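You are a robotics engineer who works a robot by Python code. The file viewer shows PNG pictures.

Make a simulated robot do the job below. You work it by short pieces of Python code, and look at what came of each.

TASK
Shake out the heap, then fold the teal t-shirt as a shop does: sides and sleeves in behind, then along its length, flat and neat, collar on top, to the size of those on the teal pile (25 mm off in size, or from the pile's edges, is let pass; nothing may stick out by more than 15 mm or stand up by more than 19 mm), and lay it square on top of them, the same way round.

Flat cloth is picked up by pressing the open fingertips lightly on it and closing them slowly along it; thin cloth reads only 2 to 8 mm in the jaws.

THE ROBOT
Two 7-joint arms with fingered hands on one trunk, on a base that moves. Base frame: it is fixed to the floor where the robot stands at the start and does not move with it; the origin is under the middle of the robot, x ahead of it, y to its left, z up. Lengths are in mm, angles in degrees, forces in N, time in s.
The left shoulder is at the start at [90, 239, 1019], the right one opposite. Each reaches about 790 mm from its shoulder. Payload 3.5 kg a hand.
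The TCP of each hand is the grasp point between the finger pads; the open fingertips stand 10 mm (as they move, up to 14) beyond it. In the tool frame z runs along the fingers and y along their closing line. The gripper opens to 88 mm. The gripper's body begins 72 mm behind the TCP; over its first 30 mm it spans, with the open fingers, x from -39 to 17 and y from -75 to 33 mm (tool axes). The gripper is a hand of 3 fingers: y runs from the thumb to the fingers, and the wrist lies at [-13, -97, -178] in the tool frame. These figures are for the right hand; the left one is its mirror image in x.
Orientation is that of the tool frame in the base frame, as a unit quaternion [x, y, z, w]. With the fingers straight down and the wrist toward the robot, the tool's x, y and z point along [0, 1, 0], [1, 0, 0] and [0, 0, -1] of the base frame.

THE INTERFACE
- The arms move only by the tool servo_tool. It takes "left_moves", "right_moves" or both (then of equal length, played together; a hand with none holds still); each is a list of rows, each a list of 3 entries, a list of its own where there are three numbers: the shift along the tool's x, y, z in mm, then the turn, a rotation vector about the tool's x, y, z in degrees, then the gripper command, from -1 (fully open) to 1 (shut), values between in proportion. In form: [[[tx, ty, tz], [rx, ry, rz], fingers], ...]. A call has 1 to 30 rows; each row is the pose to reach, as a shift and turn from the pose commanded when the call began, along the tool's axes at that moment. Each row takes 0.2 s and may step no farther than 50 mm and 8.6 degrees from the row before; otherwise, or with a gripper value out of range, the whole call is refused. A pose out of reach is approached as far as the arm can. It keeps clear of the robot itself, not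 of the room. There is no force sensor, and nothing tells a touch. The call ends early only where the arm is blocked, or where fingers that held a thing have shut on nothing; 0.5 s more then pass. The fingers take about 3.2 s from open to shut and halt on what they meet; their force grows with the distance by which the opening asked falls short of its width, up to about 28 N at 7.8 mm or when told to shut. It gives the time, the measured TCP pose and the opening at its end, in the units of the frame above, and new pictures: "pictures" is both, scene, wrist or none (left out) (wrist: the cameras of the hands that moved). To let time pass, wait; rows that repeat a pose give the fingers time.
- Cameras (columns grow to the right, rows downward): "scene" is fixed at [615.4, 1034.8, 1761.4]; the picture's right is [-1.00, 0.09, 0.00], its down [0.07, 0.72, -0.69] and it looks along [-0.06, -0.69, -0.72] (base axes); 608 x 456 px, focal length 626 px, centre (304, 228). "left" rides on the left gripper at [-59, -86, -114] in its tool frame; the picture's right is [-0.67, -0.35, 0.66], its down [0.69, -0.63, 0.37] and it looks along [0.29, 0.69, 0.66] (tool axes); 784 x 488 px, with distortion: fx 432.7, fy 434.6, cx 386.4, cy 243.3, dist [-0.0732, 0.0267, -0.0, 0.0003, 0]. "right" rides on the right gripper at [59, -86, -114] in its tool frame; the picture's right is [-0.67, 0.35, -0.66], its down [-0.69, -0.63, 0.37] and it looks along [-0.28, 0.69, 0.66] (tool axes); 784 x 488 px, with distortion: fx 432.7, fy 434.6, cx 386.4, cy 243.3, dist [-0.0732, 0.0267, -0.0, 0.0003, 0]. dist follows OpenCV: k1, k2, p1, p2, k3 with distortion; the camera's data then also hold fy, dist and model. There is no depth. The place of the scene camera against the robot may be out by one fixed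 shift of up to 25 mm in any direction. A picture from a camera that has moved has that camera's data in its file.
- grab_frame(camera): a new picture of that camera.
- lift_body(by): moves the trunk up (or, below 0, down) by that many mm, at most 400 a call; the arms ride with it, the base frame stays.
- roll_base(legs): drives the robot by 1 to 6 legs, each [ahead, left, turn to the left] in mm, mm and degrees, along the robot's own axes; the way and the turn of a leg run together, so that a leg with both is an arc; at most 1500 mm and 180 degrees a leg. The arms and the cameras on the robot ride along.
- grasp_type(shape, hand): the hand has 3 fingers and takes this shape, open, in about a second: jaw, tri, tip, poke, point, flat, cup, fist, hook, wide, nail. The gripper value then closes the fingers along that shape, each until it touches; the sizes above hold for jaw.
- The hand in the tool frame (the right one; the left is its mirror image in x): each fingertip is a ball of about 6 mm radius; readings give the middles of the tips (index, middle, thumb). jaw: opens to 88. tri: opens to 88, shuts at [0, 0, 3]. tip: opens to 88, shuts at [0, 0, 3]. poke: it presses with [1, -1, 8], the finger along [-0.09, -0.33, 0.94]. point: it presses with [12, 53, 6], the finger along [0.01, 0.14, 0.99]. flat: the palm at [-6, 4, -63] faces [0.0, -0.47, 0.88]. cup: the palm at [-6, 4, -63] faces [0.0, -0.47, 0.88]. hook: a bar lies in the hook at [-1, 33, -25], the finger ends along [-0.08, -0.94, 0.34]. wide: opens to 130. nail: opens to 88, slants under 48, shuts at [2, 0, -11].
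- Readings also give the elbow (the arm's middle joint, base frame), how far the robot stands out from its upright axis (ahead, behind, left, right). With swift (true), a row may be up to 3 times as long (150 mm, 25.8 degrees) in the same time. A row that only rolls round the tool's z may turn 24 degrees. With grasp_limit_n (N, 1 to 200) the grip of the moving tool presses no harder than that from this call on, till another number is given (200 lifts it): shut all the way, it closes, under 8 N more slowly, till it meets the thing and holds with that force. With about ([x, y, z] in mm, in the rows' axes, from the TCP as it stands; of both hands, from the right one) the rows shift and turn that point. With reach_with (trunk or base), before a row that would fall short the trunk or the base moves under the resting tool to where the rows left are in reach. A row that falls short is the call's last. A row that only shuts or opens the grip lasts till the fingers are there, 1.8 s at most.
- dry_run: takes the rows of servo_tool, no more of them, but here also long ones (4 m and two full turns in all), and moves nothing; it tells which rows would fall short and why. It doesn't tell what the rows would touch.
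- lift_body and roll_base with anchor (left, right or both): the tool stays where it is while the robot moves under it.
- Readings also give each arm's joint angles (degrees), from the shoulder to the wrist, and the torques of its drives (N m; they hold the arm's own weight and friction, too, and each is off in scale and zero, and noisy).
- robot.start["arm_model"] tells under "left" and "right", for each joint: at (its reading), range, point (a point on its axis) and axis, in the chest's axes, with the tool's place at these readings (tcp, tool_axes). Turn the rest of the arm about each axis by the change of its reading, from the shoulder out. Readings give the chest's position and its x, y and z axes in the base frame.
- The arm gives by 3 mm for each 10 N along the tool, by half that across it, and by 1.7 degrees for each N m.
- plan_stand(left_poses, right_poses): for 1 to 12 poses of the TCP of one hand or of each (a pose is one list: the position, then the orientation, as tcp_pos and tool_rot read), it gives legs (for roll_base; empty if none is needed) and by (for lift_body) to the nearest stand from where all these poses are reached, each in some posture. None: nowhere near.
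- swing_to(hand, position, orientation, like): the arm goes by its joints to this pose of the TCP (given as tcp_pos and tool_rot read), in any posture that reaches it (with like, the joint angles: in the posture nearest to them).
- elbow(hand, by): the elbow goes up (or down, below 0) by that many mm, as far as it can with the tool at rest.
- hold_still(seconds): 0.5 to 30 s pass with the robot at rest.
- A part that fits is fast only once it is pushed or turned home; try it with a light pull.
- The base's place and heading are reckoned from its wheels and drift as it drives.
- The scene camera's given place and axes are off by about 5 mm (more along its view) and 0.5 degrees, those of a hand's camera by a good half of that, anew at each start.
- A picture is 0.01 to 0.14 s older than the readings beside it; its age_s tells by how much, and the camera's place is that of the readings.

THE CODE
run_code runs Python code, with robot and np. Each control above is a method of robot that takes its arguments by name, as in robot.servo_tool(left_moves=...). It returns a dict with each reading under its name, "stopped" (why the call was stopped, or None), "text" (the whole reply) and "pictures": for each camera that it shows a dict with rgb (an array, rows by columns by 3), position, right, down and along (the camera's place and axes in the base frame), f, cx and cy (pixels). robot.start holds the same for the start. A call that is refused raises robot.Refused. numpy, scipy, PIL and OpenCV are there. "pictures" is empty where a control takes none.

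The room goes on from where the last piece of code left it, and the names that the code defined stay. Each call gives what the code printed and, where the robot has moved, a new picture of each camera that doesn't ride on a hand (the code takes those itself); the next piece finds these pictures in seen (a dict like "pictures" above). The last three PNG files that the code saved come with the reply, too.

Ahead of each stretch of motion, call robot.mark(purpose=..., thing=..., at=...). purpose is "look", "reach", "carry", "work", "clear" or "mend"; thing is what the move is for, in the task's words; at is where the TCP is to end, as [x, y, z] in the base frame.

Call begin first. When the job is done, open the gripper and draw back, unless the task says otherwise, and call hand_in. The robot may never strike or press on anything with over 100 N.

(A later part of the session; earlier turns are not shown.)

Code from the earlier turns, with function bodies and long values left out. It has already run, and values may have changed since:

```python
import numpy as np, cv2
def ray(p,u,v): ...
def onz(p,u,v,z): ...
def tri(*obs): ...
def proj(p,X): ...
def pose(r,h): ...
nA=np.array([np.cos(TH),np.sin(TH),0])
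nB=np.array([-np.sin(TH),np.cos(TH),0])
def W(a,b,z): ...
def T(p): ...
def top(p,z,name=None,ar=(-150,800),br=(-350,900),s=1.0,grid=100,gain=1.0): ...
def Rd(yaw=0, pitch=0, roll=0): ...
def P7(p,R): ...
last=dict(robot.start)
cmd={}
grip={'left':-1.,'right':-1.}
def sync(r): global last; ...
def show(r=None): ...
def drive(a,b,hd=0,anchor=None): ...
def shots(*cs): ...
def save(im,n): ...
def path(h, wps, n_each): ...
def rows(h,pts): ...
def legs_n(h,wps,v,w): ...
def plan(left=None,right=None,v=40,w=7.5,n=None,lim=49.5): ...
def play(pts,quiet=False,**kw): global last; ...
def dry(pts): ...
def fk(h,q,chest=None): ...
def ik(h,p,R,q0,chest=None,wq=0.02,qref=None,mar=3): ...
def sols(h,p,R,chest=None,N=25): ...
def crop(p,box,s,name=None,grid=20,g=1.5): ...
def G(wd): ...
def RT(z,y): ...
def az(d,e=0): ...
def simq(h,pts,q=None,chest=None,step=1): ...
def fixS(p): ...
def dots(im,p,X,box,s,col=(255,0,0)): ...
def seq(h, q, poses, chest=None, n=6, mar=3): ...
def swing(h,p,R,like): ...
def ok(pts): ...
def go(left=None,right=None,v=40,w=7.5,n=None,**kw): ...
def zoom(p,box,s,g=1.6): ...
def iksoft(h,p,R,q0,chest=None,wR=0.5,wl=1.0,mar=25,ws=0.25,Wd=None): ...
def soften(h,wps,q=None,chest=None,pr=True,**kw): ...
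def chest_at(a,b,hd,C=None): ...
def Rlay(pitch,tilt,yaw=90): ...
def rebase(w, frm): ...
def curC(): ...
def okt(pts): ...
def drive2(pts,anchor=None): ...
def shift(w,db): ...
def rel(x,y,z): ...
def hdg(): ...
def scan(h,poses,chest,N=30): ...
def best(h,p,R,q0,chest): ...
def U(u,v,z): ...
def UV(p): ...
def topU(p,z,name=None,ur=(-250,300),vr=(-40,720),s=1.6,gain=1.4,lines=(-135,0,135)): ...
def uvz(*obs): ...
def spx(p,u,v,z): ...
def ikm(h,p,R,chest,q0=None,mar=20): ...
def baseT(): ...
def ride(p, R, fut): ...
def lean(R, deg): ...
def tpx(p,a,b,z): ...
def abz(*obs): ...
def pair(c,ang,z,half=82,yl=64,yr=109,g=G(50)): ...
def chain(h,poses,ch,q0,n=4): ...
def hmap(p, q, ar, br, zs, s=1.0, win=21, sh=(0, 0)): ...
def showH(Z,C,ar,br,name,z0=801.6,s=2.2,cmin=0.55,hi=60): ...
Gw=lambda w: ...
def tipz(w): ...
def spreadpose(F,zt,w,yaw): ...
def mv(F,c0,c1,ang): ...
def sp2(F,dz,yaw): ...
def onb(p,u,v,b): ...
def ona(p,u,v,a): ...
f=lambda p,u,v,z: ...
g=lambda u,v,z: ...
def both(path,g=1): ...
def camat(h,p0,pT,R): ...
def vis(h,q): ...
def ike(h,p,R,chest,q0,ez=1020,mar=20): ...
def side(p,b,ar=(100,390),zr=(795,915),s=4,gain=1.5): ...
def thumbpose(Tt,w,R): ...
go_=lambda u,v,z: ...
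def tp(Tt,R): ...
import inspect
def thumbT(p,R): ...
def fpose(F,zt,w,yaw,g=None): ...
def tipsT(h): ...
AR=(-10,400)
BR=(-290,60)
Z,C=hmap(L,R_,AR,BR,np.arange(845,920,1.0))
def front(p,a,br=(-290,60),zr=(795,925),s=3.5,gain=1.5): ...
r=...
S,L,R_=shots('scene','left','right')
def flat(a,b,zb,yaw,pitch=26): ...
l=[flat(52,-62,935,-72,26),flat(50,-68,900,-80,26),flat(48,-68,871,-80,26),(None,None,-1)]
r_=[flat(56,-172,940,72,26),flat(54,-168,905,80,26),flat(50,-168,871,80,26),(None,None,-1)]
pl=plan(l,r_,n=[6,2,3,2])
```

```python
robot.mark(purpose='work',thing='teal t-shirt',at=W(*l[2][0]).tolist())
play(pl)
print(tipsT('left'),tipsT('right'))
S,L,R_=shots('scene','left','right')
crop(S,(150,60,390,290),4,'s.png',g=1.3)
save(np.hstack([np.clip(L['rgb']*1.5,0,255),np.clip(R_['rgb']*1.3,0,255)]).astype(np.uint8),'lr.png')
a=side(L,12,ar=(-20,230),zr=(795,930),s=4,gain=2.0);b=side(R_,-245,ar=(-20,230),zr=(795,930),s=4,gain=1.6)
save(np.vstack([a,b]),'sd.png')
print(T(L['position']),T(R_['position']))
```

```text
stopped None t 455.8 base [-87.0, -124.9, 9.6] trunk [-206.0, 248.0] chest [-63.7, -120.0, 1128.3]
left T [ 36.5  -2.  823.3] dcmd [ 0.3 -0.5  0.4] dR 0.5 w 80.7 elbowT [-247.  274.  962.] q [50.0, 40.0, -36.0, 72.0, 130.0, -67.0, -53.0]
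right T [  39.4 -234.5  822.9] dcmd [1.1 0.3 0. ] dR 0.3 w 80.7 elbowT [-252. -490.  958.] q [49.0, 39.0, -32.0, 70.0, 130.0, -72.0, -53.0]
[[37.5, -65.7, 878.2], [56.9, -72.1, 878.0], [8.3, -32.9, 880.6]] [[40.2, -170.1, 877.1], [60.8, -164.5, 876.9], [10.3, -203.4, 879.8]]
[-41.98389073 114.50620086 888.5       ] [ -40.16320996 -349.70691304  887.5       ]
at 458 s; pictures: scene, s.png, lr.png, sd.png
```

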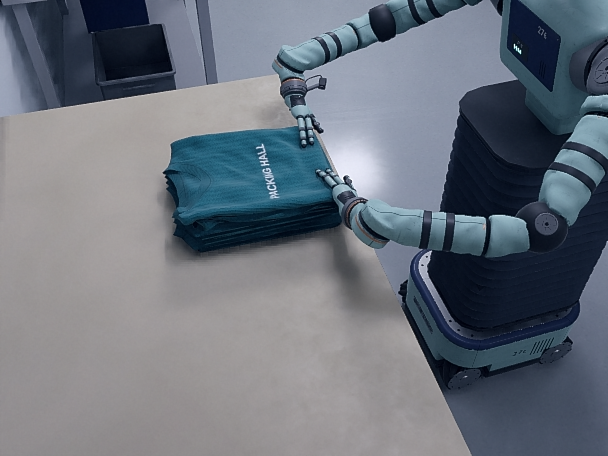

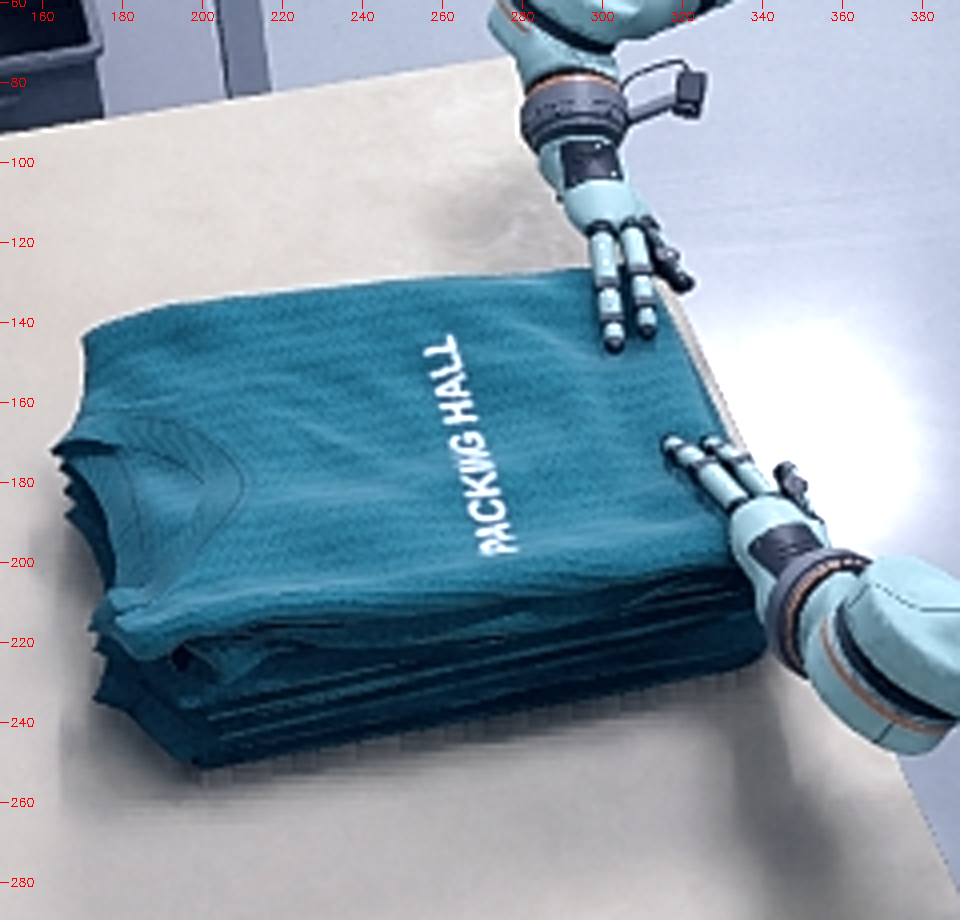

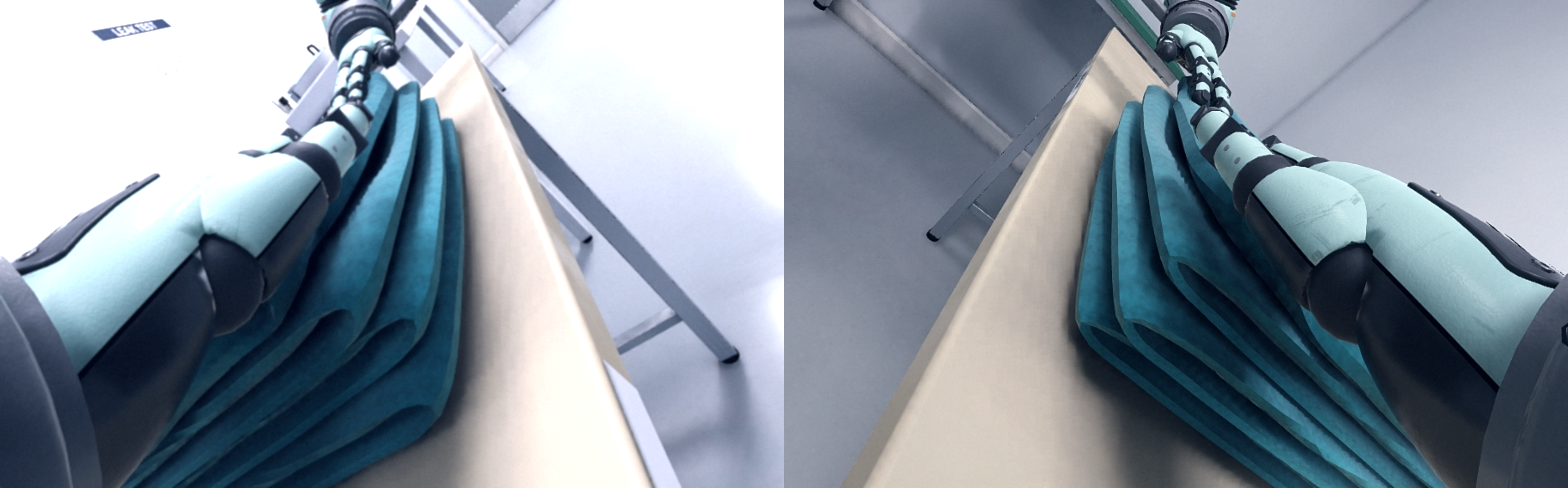

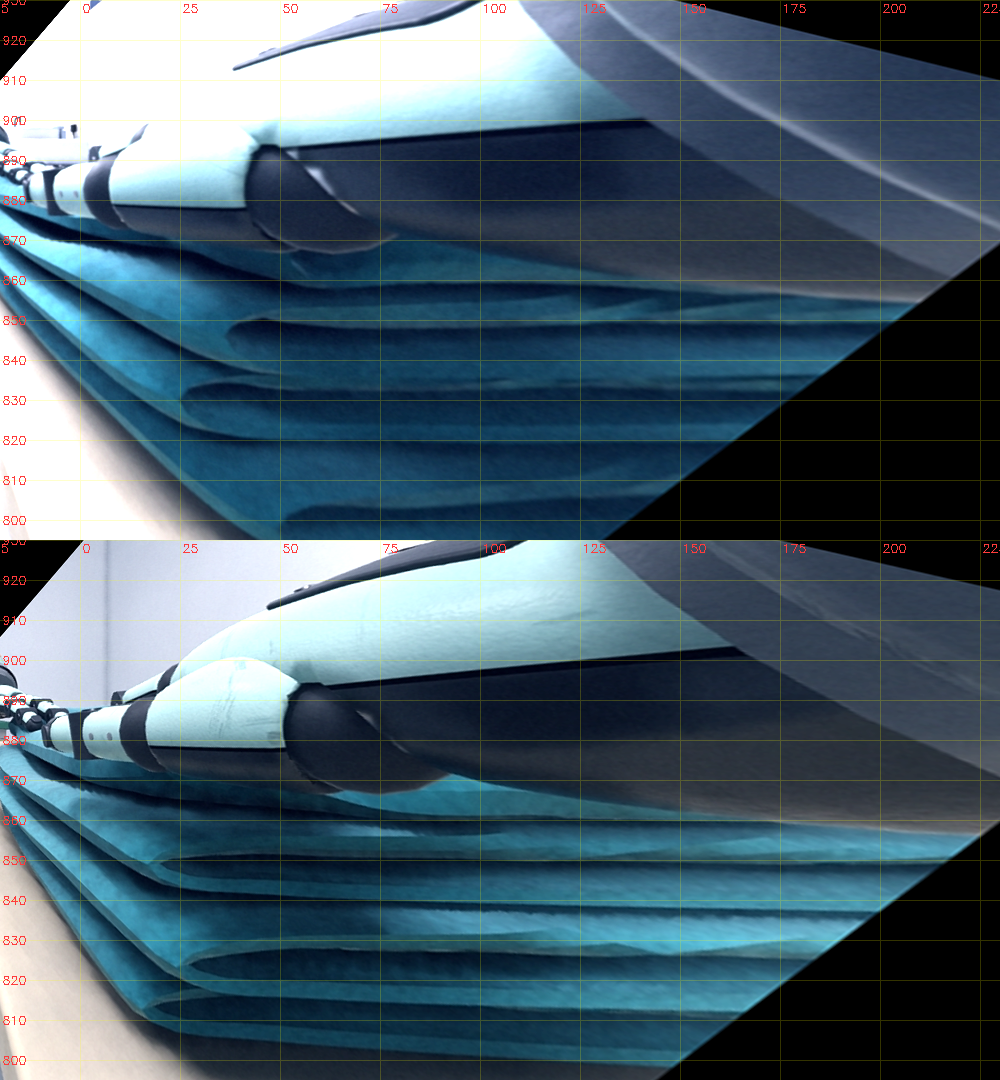

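```python
l=[flat(47,-68,866,-80,26),(None,None,-1)]
r_=[flat(49,-168,866,80,26),(None,None,-1)]
go(l,r_,n=[1,2])
l=[flat(48,-66,905,-80,26),flat(115,-45,925,-80,24)]
r_=[flat(50,-170,910,80,26),flat(115,-190,928,80,24)]
go(l,r_,n=[2,3])
S,L,R_=shots('scene','left','right')
crop(S,(150,60,390,290),4,'s.png',g=1.3)
save(np.hstack([np.clip(L['rgb']*1.5,0,255),np.clip(R_['rgb']*1.3,0,255)]).astype(np.uint8),'lr.png')
a=side(L,12,ar=(-20,230),zr=(795,930),s=4,gain=2.0);b=side(R_,-245,ar=(-20,230),zr=(795,930),s=4,gain=1.6)
save(np.vstack([a,b]),'sd.png')
print(T(L['position']),T(R_['position']))
```

```text
stopped None t 461.2 base [-86.9, -124.9, 9.6] trunk [-206.0, 248.0] chest [-63.7, -120.1, 1128.2]
left T [ 35.4  -2.2 818.6] dcmd [ 0.2 -0.7  0.7] dR 0.6 w 0.0 elbowT [-249.  272.  959.] q [50.0, 39.0, -36.0, 71.0, 130.0, -67.0, -54.0]
right T [  38.4 -234.4  818.1] dcmd [1.1 0.4 0.2] dR 0.1 w 80.7 elbowT [-254. -489.  956.] q [48.0, 39.0, -31.0, 70.0, 130.0, -72.0, -54.0]
stopped None t 463.5 base [-87.0, -124.9, 9.6] trunk [-206.0, 248.0] chest [-63.5, -119.9, 1128.2]
left T [102.7  22.3 880. ] dcmd [-0.1 -1.1  0.7] dR 0.5 w 0.0 elbowT [-197.  241. 1014.] q [65.0, 37.0, -35.0, 51.0, 137.0, -81.0, -52.0]
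right T [ 103.3 -258.1  882.5] dcmd [0.3 0.3 0.2] dR 0.5 w 0.0 elbowT [-201. -460. 1015.] q [64.0, 37.0, -32.0, 50.0, 137.0, -84.0, -53.0]
[ 24.91255508 136.51587006 949.7       ] [  23.99222582 -371.59686644  950.4       ]
at 464 s; pictures: scene, s.png, lr.png, sd.png
```

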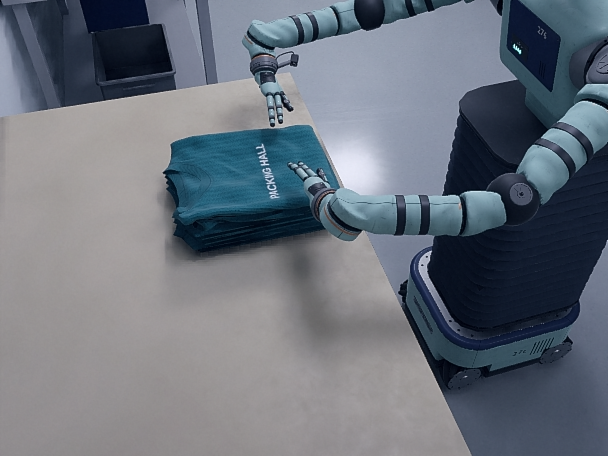

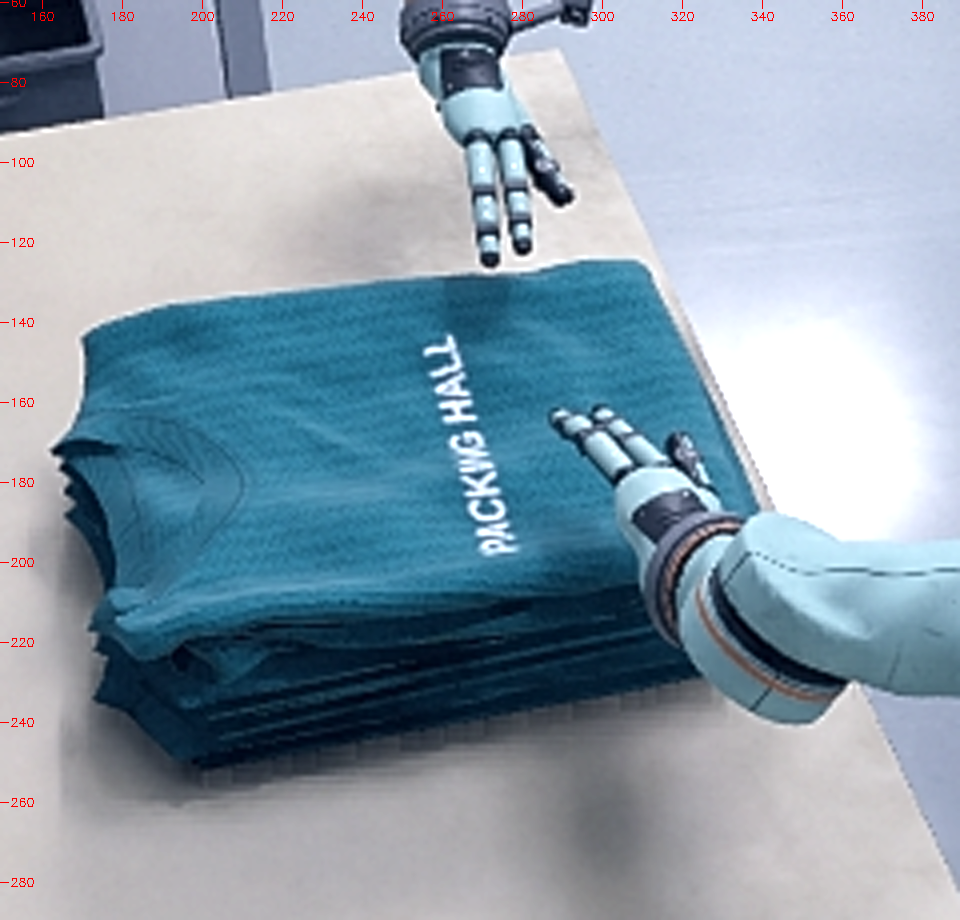

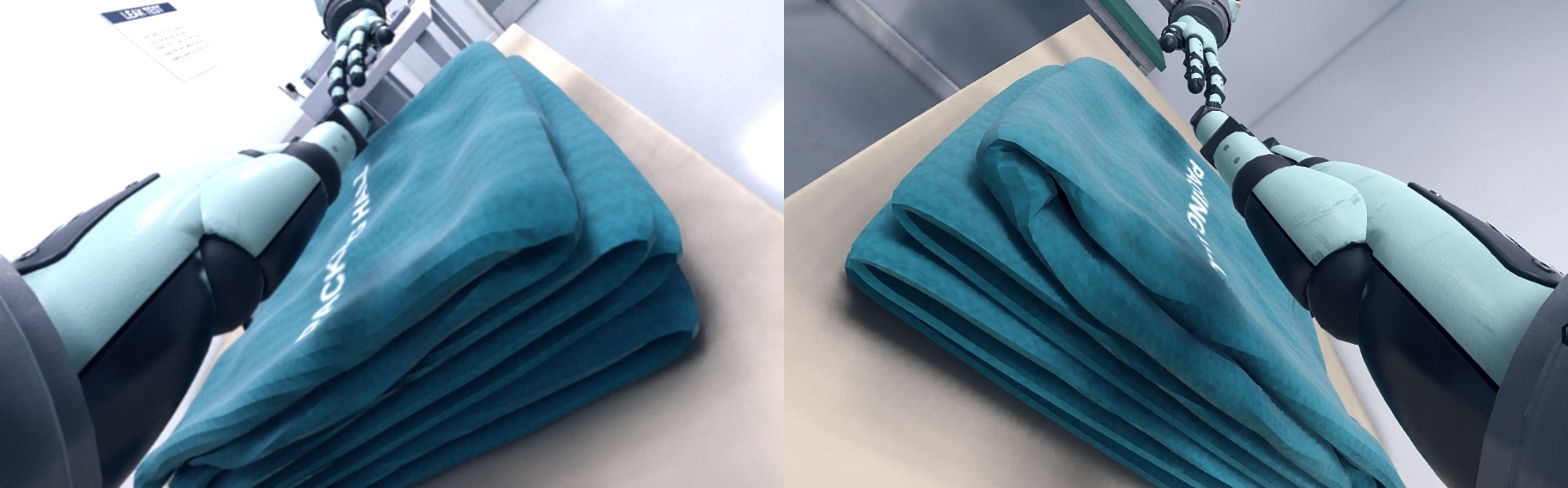

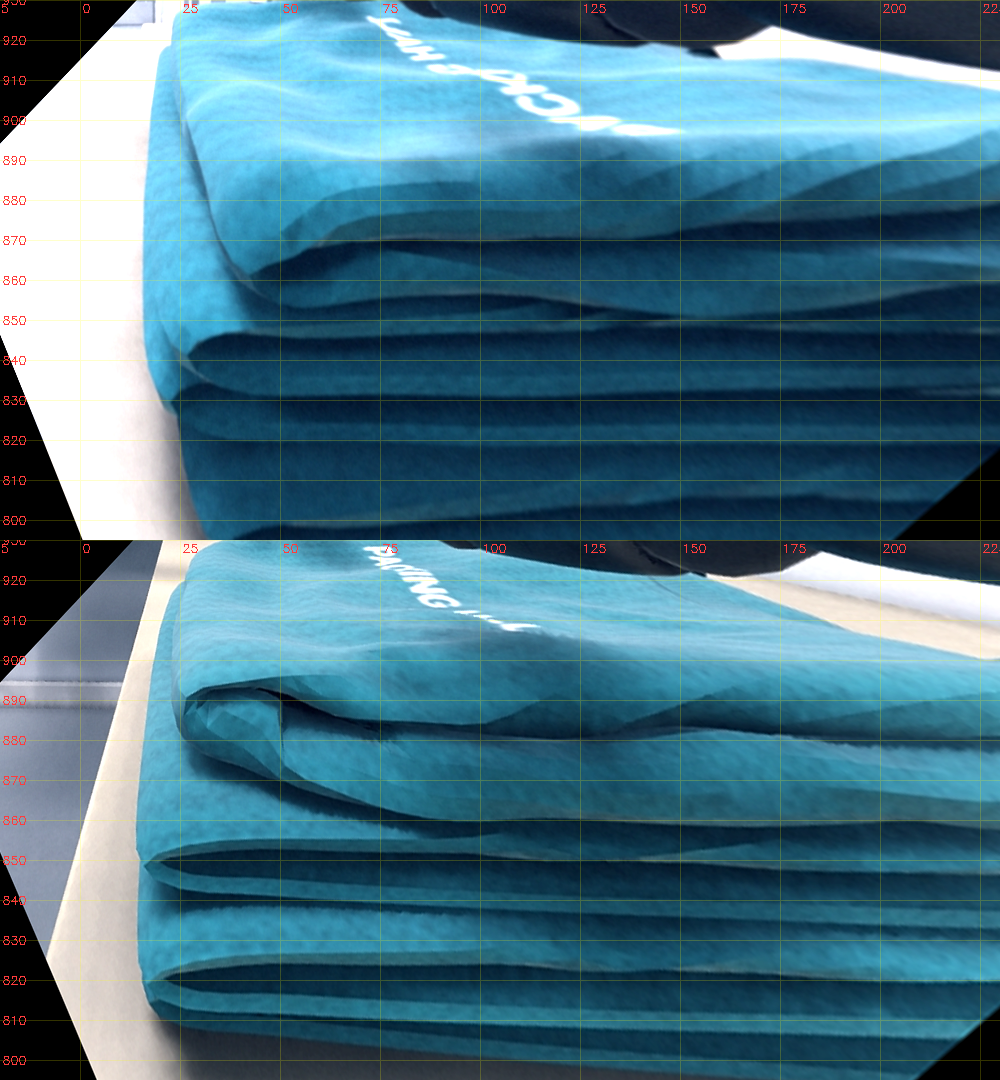

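```python
def pat(aL,bL,aR,bR,zb=867,up=915,yaw=80,pitch=26,zbR=None):
    l=[flat(aL,bL,up-8,-yaw,pitch),flat(aL,bL,zb,-yaw,pitch),(None,None,-1),flat(aL,bL,up,-yaw,pitch)]
    r_=[flat(aR,bR,up-8,yaw,pitch),flat(aR,bR,zbR or zb,yaw,pitch),(None,None,-1),flat(aR,bR,up,yaw,pitch)]
    return l,r_
l,r_=pat(122,-50,122,-182,up=922)
robot.mark(purpose='work',thing='teal t-shirt',at=W(*l[1][0]).tolist())
go(l[1:3],r_[1:3],n=[4,2])
go(l[3:],r_[3:],n=[2],quiet=True)
robot.mark(purpose='reach',thing='teal t-shirt',at=(cmd['left'][0]+nA*200).tolist())
drive2([(-332,-107,-0.4)])
S,L,R_=shots('scene','left','right')
crop(S,(120,60,360,290),4,'s.png',g=1.3)
save(np.hstack([np.clip(L['rgb']*1.5,0,255),np.clip(R_['rgb']*1.3,0,255)]).astype(np.uint8),'lr.png')
a=side(L,12,ar=(150,400),zr=(795,930),s=4,gain=2.0);b=side(R_,-245,ar=(150,400),zr=(795,930),s=4,gain=1.6)
save(np.vstack([a,b]),'sd.png')
print(T(L['position']),T(R_['position']))
```

```text
stopped None t 465.2 base [-87.0, -124.9, 9.6] trunk [-206.0, 248.0] chest [-63.9, -120.0, 1128.3]
left T [111.   16.1 819.4] dcmd [ 0.8 -0.3  0.5] dR 0.7 w 0.0 elbowT [-186.  194. 1004.] q [66.0, 27.0, -31.0, 30.0, 138.0, -85.0, -67.0]
right T [ 112.6 -248.7  819.5] dcmd [2.3 0.3 0.6] dR 0.5 w 0.0 elbowT [-186. -409. 1008.] q [67.0, 27.0, -29.0, 27.0, 137.0, -88.0, -68.0]
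stopped None t 469.2 base [118.1, -87.3, 9.7] trunk [-205.0, 249.0] chest [141.0, -82.4, 1127.3]
left T [318.   14.7 873.7] dcmd [0. 0. 0.] dR 0.0 w 0.0 elbowT [  17.  228. 1015.] q [66.0, 35.0, -36.0, 46.0, 140.0, -81.0, -56.0]
right T [ 317.6 -249.2  873.7] dcmd [0. 0. 0.] dR 0.0 w 0.0 elbowT [  11. -443. 1012.] q [65.0, 34.0, -30.0, 44.0, 136.0, -85.0, -56.0]
base T [-324.  -106.7    0. ]
[240.46221135 131.43692503 939.3       ] [ 238.10207136 -364.2304531   938.5       ]
at 469 s; pictures: scene, s.png, lr.png, sd.png
```

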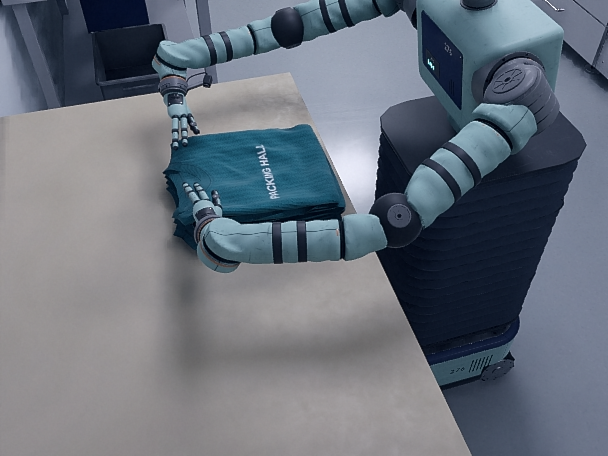

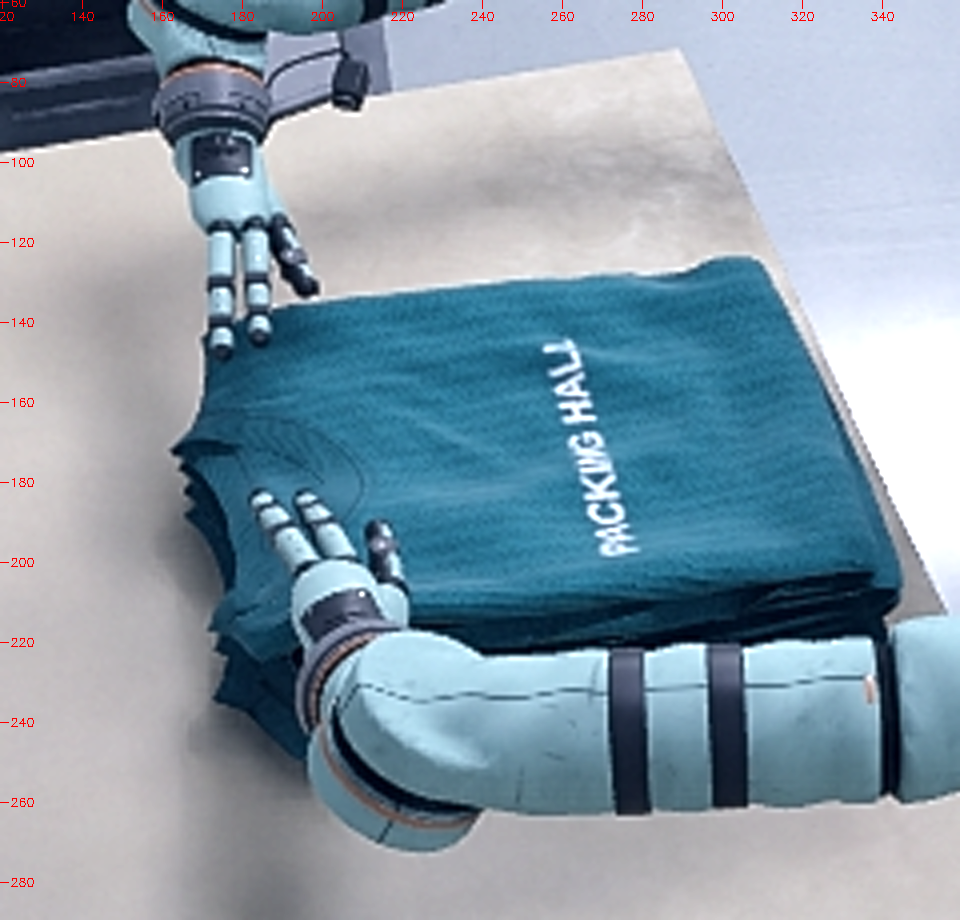

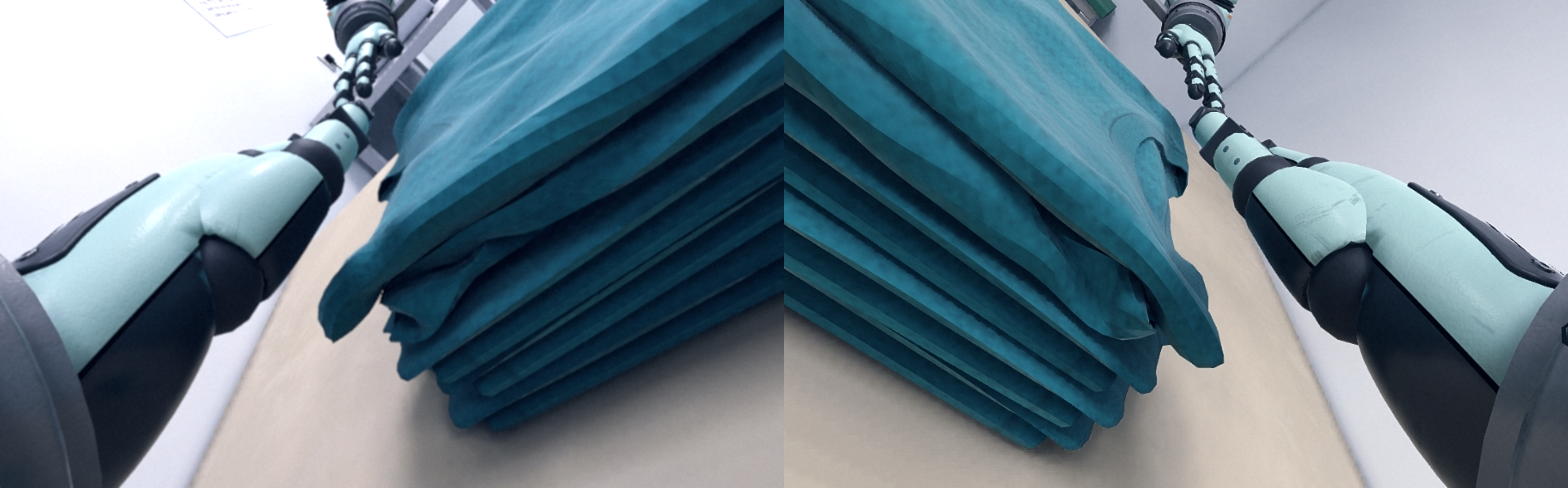

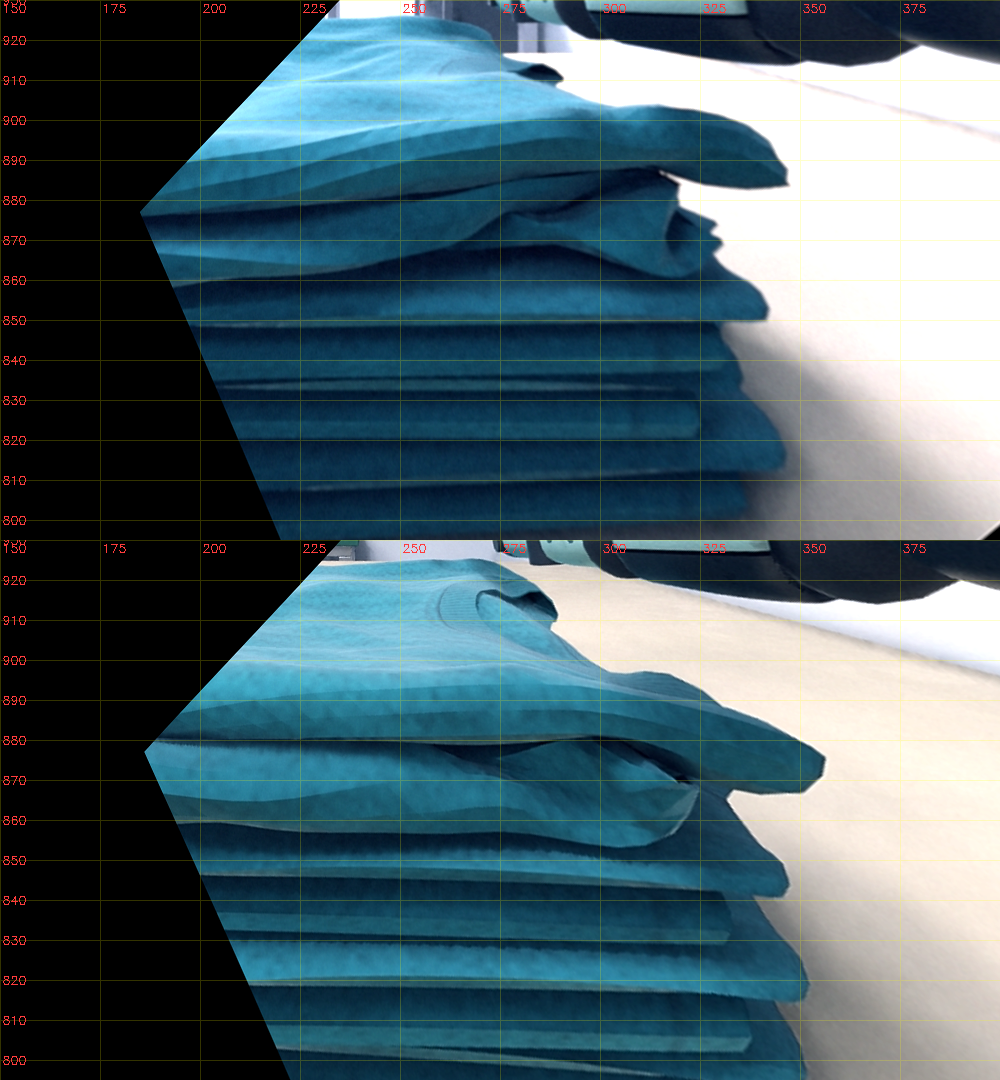

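```python
l,r_=pat(318,-62,316,-178,zb=865,up=916)
robot.mark(purpose='work',thing='teal t-shirt',at=W(*l[1][0]).tolist())
pl=plan(l[:3],r_[:3],n=[1,4,2]);print(okt(pl))
play(pl)
print(tipsT('left'),tipsT('right'))
l2,r2=pat(258,-58,256,-180,zb=866,up=918)
go([l[3],flat(275,-58,920,-80)],[r_[3],flat(273,-180,920,80)],n=[2,2])
S,L,R_=shots('scene','left','right')
crop(S,(120,60,360,290),4,'s.png',g=1.3)
save(np.hstack([np.clip(L['rgb']*1.5,0,255),np.clip(R_['rgb']*1.3,0,255)]).astype(np.uint8),'lr.png')
a=side(L,12,ar=(150,400),zr=(795,930),s=4,gain=2.0);b=side(R_,-245,ar=(150,400),zr=(795,930),s=4,gain=1.6)
save(np.vstack([a,b]),'sd.png')
print(T(L['position']),T(R_['position']))
```

```text
OK
stopped None t 471.0 base [118.0, -87.3, 9.7] trunk [-205.0, 249.0] chest [139.6, -82.6, 1127.4]
left T [305.9   4.3 817.9] dcmd [-0.3 -0.4  1. ] dR 0.6 w 80.7 elbowT [  7. 215. 987.] q [62.0, 30.0, -34.0, 43.0, 137.0, -78.0, -63.0]
right T [ 304.  -243.9  818.1] dcmd [-0.4  0.6  1.2] dR 0.4 w 80.7 elbowT [   2. -433.  986.] q [61.0, 30.0, -29.0, 41.0, 134.0, -84.0, -63.0]
[[306.5, -58.2, 874.2], [326.9, -65.0, 874.7], [275.6, -26.7, 874.5]] [[305.3, -180.0, 874.5], [325.4, -174.8, 873.1], [274.9, -213.8, 875.3]]
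stopped None t 473.3 base [118.0, -87.3, 9.7] trunk [-205.0, 249.0] chest [140.1, -82.5, 1127.0]
left T [261.8   8.5 873.2] dcmd [-1.4 -0.4  1.3] dR 0.2 w 0.0 elbowT [-23. 283. 991.] q [55.0, 43.0, -36.0, 72.0, 133.0, -70.0, -49.0]
right T [ 259.1 -246.7  873. ] dcmd [-2.1 -0.5  1.1] dR 0.2 w 0.0 elbowT [ -35. -497.  981.] q [53.0, 42.0, -30.0, 71.0, 132.0, -76.0, -48.0]
[182.7884405  124.13787331 938.6       ] [ 179.54534309 -362.23055938  937.        ]
at 473 s; pictures: scene, s.png, lr.png, sd.png
```

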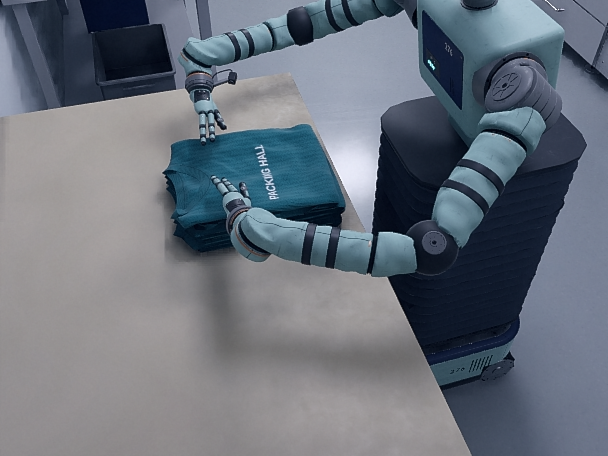

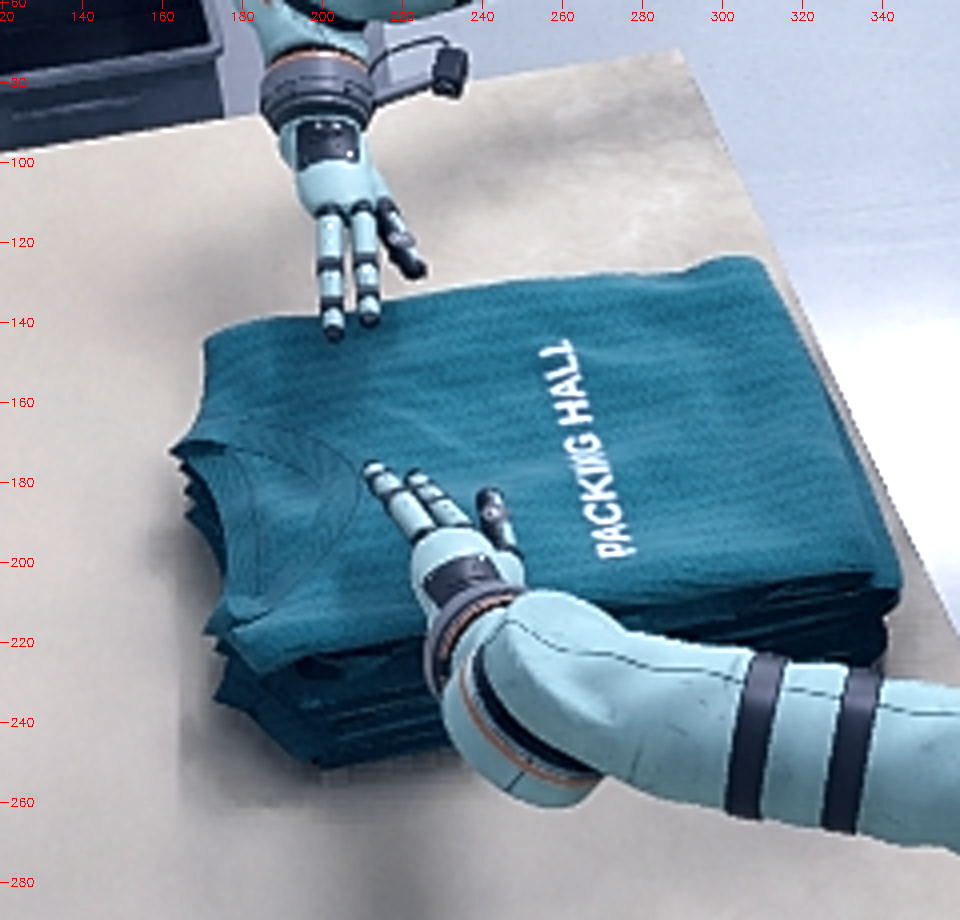

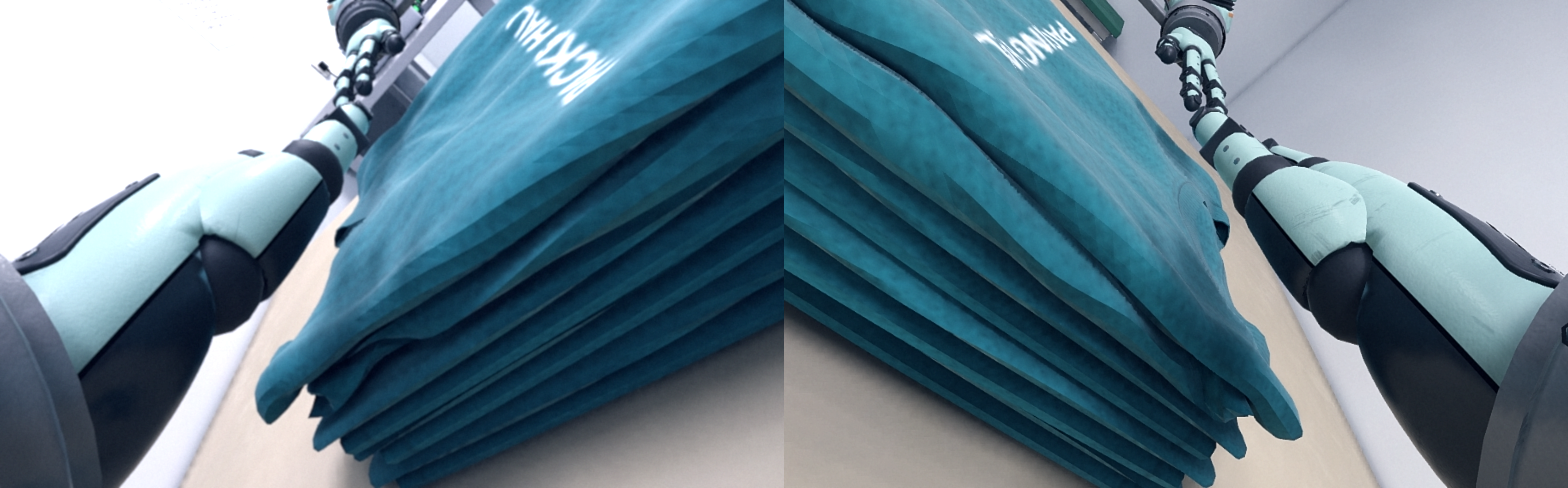

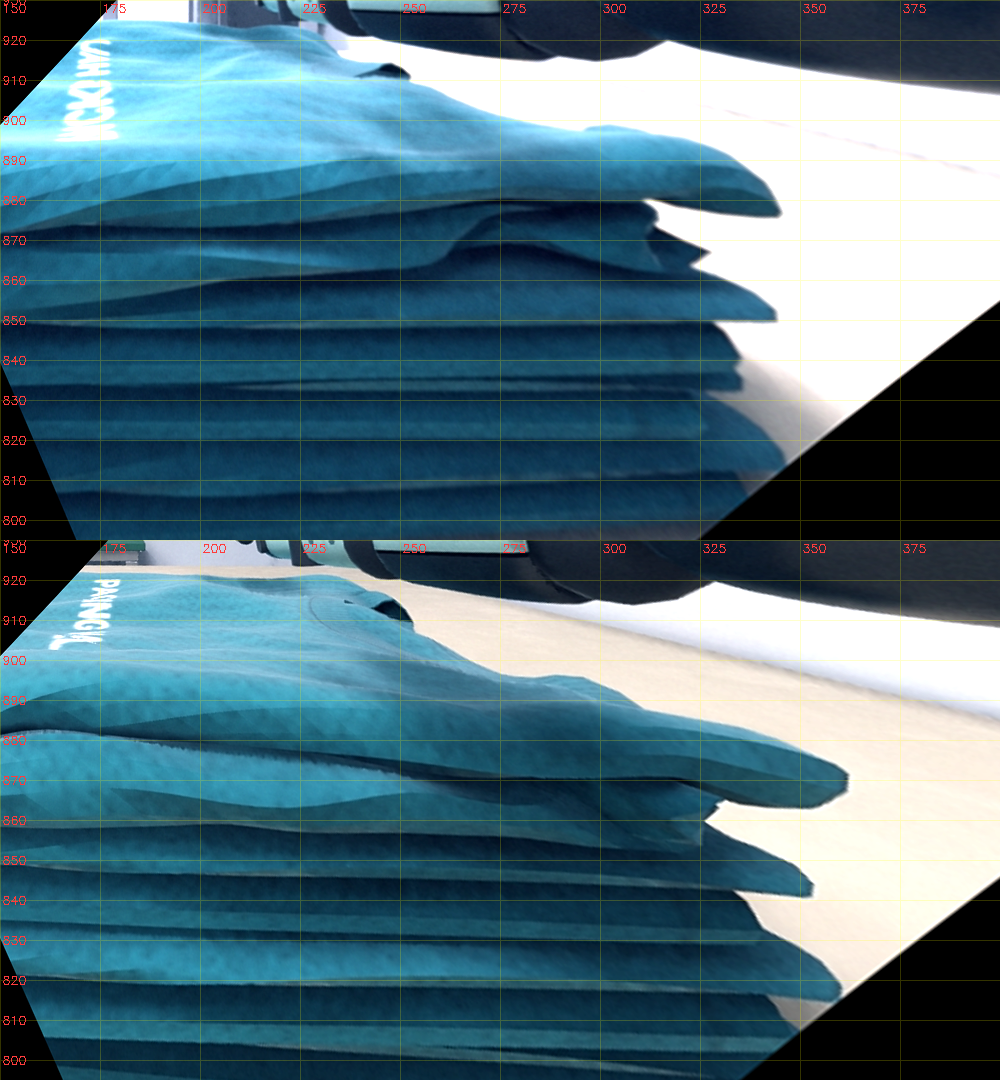

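```python
l2,r2=pat(252,-66,250,-172,zb=865.5,up=908)
l3,r3=pat(188,-64,186,-172,zb=865.5,up=914)
robot.mark(purpose='work',thing='teal t-shirt',at=W(*l2[1][0]).tolist())
pl=plan(l2+l3[:3],r2+r3[:3],n=[1,3,2,2,2,3,2]);print(okt(pl))
play(pl)
print(tipsT('left'),tipsT('right'))
go(l3[3:],r3[3:],n=[2])
S,L,R_=shots('scene','left','right')
save(np.hstack([np.clip(L['rgb']*1.5,0,255),np.clip(R_['rgb']*1.3,0,255)]).astype(np.uint8),'lr.png')
a=side(L,12,ar=(20,300),zr=(795,930),s=4,gain=2.0);b=side(R_,-245,ar=(20,300),zr=(795,930),s=4,gain=1.6)
save(np.vstack([a,b]),'sd.png')
print(T(L['position']),T(R_['position']))
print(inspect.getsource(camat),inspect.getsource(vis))
```

```text
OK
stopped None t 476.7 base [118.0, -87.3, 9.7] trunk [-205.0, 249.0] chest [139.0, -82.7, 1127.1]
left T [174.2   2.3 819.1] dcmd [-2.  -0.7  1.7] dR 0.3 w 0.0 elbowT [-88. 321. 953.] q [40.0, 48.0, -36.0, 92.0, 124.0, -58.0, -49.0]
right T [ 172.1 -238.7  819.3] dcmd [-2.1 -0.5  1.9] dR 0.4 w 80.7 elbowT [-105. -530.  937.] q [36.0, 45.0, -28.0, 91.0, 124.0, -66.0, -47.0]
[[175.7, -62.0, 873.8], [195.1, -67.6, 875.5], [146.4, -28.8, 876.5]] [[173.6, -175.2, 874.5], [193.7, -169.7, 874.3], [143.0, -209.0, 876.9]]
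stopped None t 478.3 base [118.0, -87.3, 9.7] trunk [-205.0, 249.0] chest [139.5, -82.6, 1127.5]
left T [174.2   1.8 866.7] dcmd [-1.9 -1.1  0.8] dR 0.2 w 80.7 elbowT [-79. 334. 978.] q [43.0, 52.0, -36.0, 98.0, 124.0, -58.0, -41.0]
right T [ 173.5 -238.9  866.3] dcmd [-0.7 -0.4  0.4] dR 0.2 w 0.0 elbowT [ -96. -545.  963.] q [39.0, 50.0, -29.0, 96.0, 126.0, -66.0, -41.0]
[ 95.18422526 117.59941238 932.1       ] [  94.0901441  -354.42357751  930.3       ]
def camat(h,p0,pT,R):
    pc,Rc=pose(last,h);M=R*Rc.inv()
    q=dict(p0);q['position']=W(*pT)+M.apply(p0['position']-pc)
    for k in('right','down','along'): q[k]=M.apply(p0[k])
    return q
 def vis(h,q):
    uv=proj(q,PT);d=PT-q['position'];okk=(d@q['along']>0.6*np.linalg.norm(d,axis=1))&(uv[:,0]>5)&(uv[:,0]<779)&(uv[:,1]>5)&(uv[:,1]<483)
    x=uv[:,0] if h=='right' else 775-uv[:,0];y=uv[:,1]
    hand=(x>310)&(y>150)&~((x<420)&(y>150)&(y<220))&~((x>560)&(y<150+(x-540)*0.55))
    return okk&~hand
at 478 s; pictures: scene, lr.png, sd.png
```

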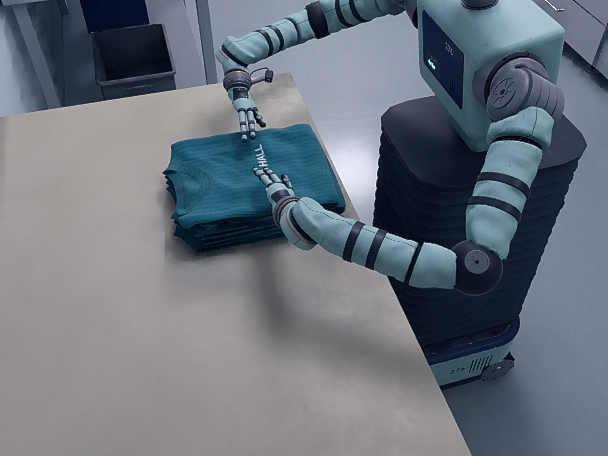

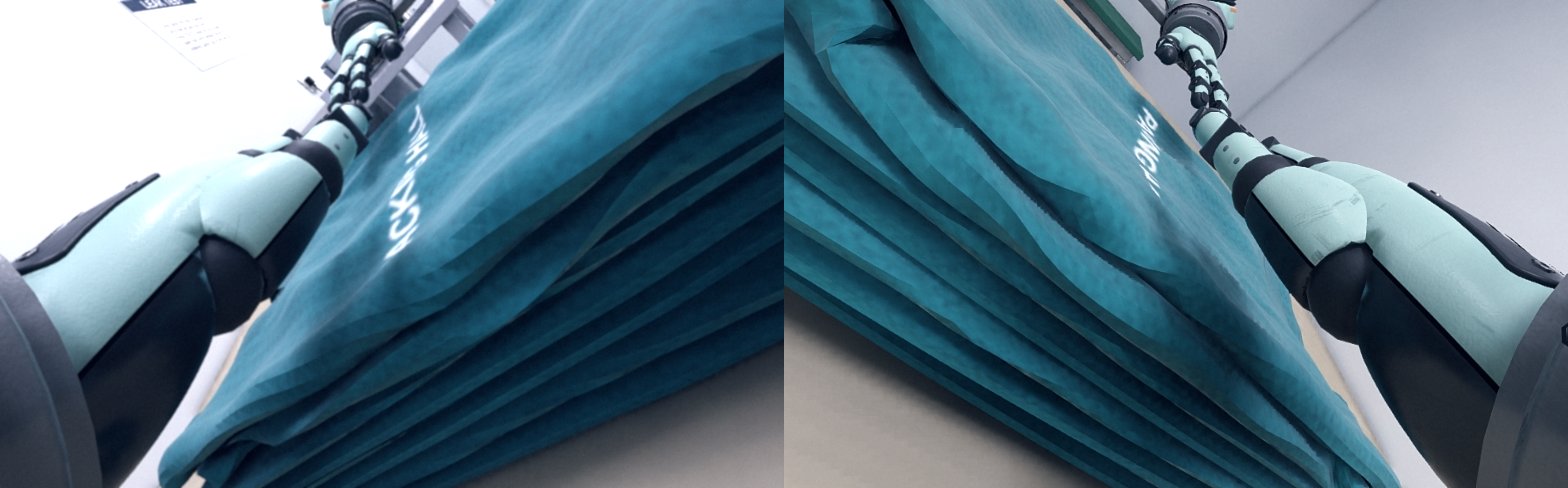

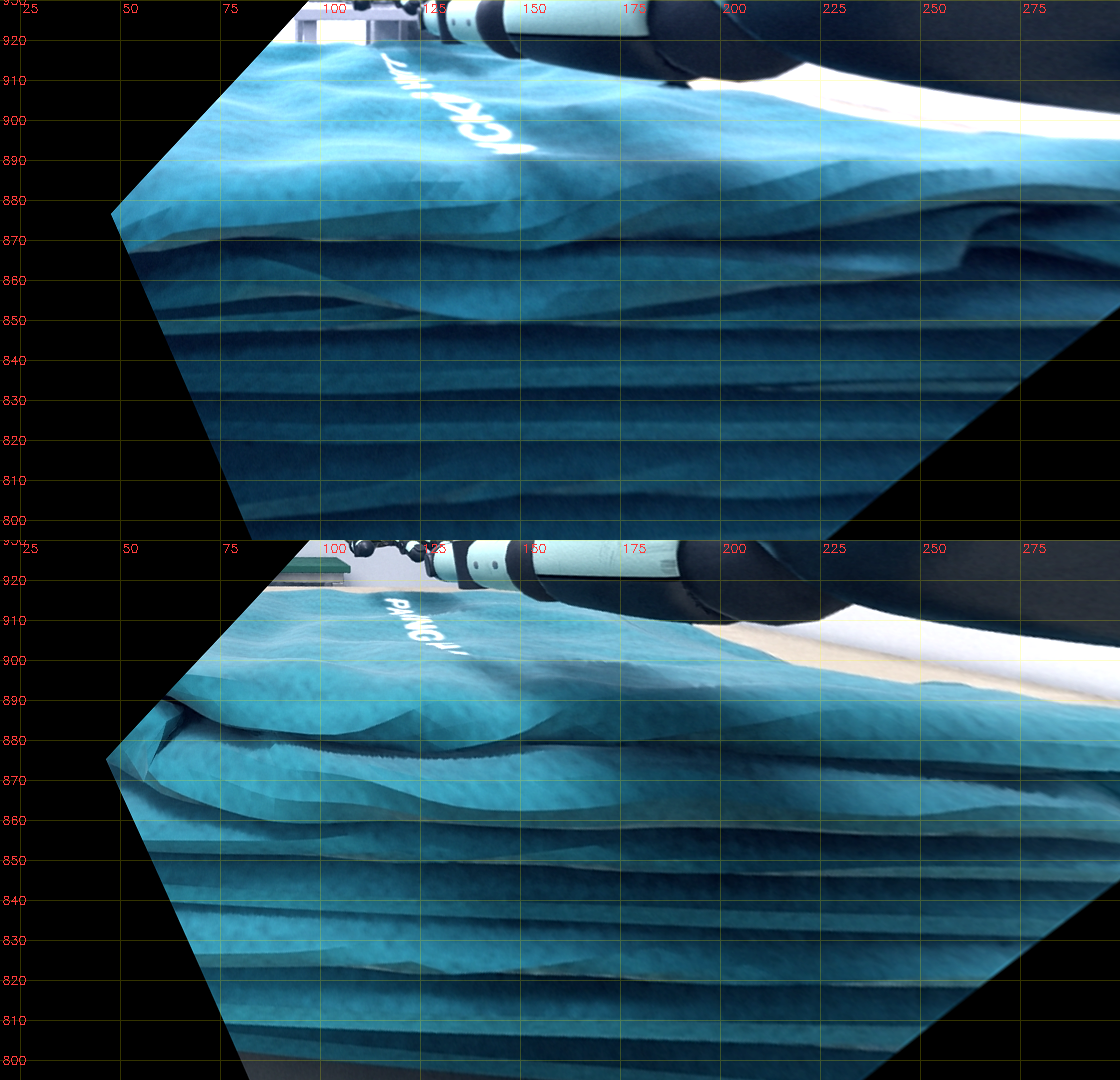

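```python
l=[((140,45,980),Rd(-55,15),-1),((75,70,1070),Rd(-25,0),-1)]
r_=[((140,-275,980),Rd(55,15),-1),((75,-300,1070),Rd(25,0),-1)]
for h,x in [('left',l),('right',r_)]:
    p0,R0=cmd[h]
    for o in chain(h,[(T(p0),R0)]+[(q[0],q[1]) for q in x],chest_at(*baseT(),curC()),last[h+'_joint angles'])[1:]: print(h,o)
pl=plan(l,r_);print(okt(pl))
ql=camat('left',L,l[-1][0],l[-1][1]);qr=camat('right',R_,r_[-1][0],r_[-1][1])
cs=np.array([W(a,b,885) for a,b in [(20,18),(20,-248),(375,18),(375,-248),(200,-115)]])
print(proj(ql,cs).round(),proj(qr,cs).round(),T(ql['position']))
```

```text
left ([47, 72, -29, 125, 97, -59, 20], 0, 19, 'elb', [-102, 389, 1070])
left ([63, 68, -16, 138, 120, -119, 90], 0, 6, 'elb', [-58, 365, 1103])
right ([43, 69, -23, 124, 100, -64, 17], 0, 20, 'elb', [-113, -603, 1048])
right ([61, 70, -15, 137, 119, -116, 85], 0, 7, 'elb', [-75, -591, 1103])
OK
[[713. 358.]
 [909. -50.]
 [362. 213.]
 [464.  17.]
 [543. 124.]] [[-136.  -51.]
 [  60.  358.]
 [ 309.   17.]
 [ 411.  213.]
 [ 230.  124.]] [ -27.31039962   54.11310813 1184.89546899]
at 478 s; pictures: scene
```

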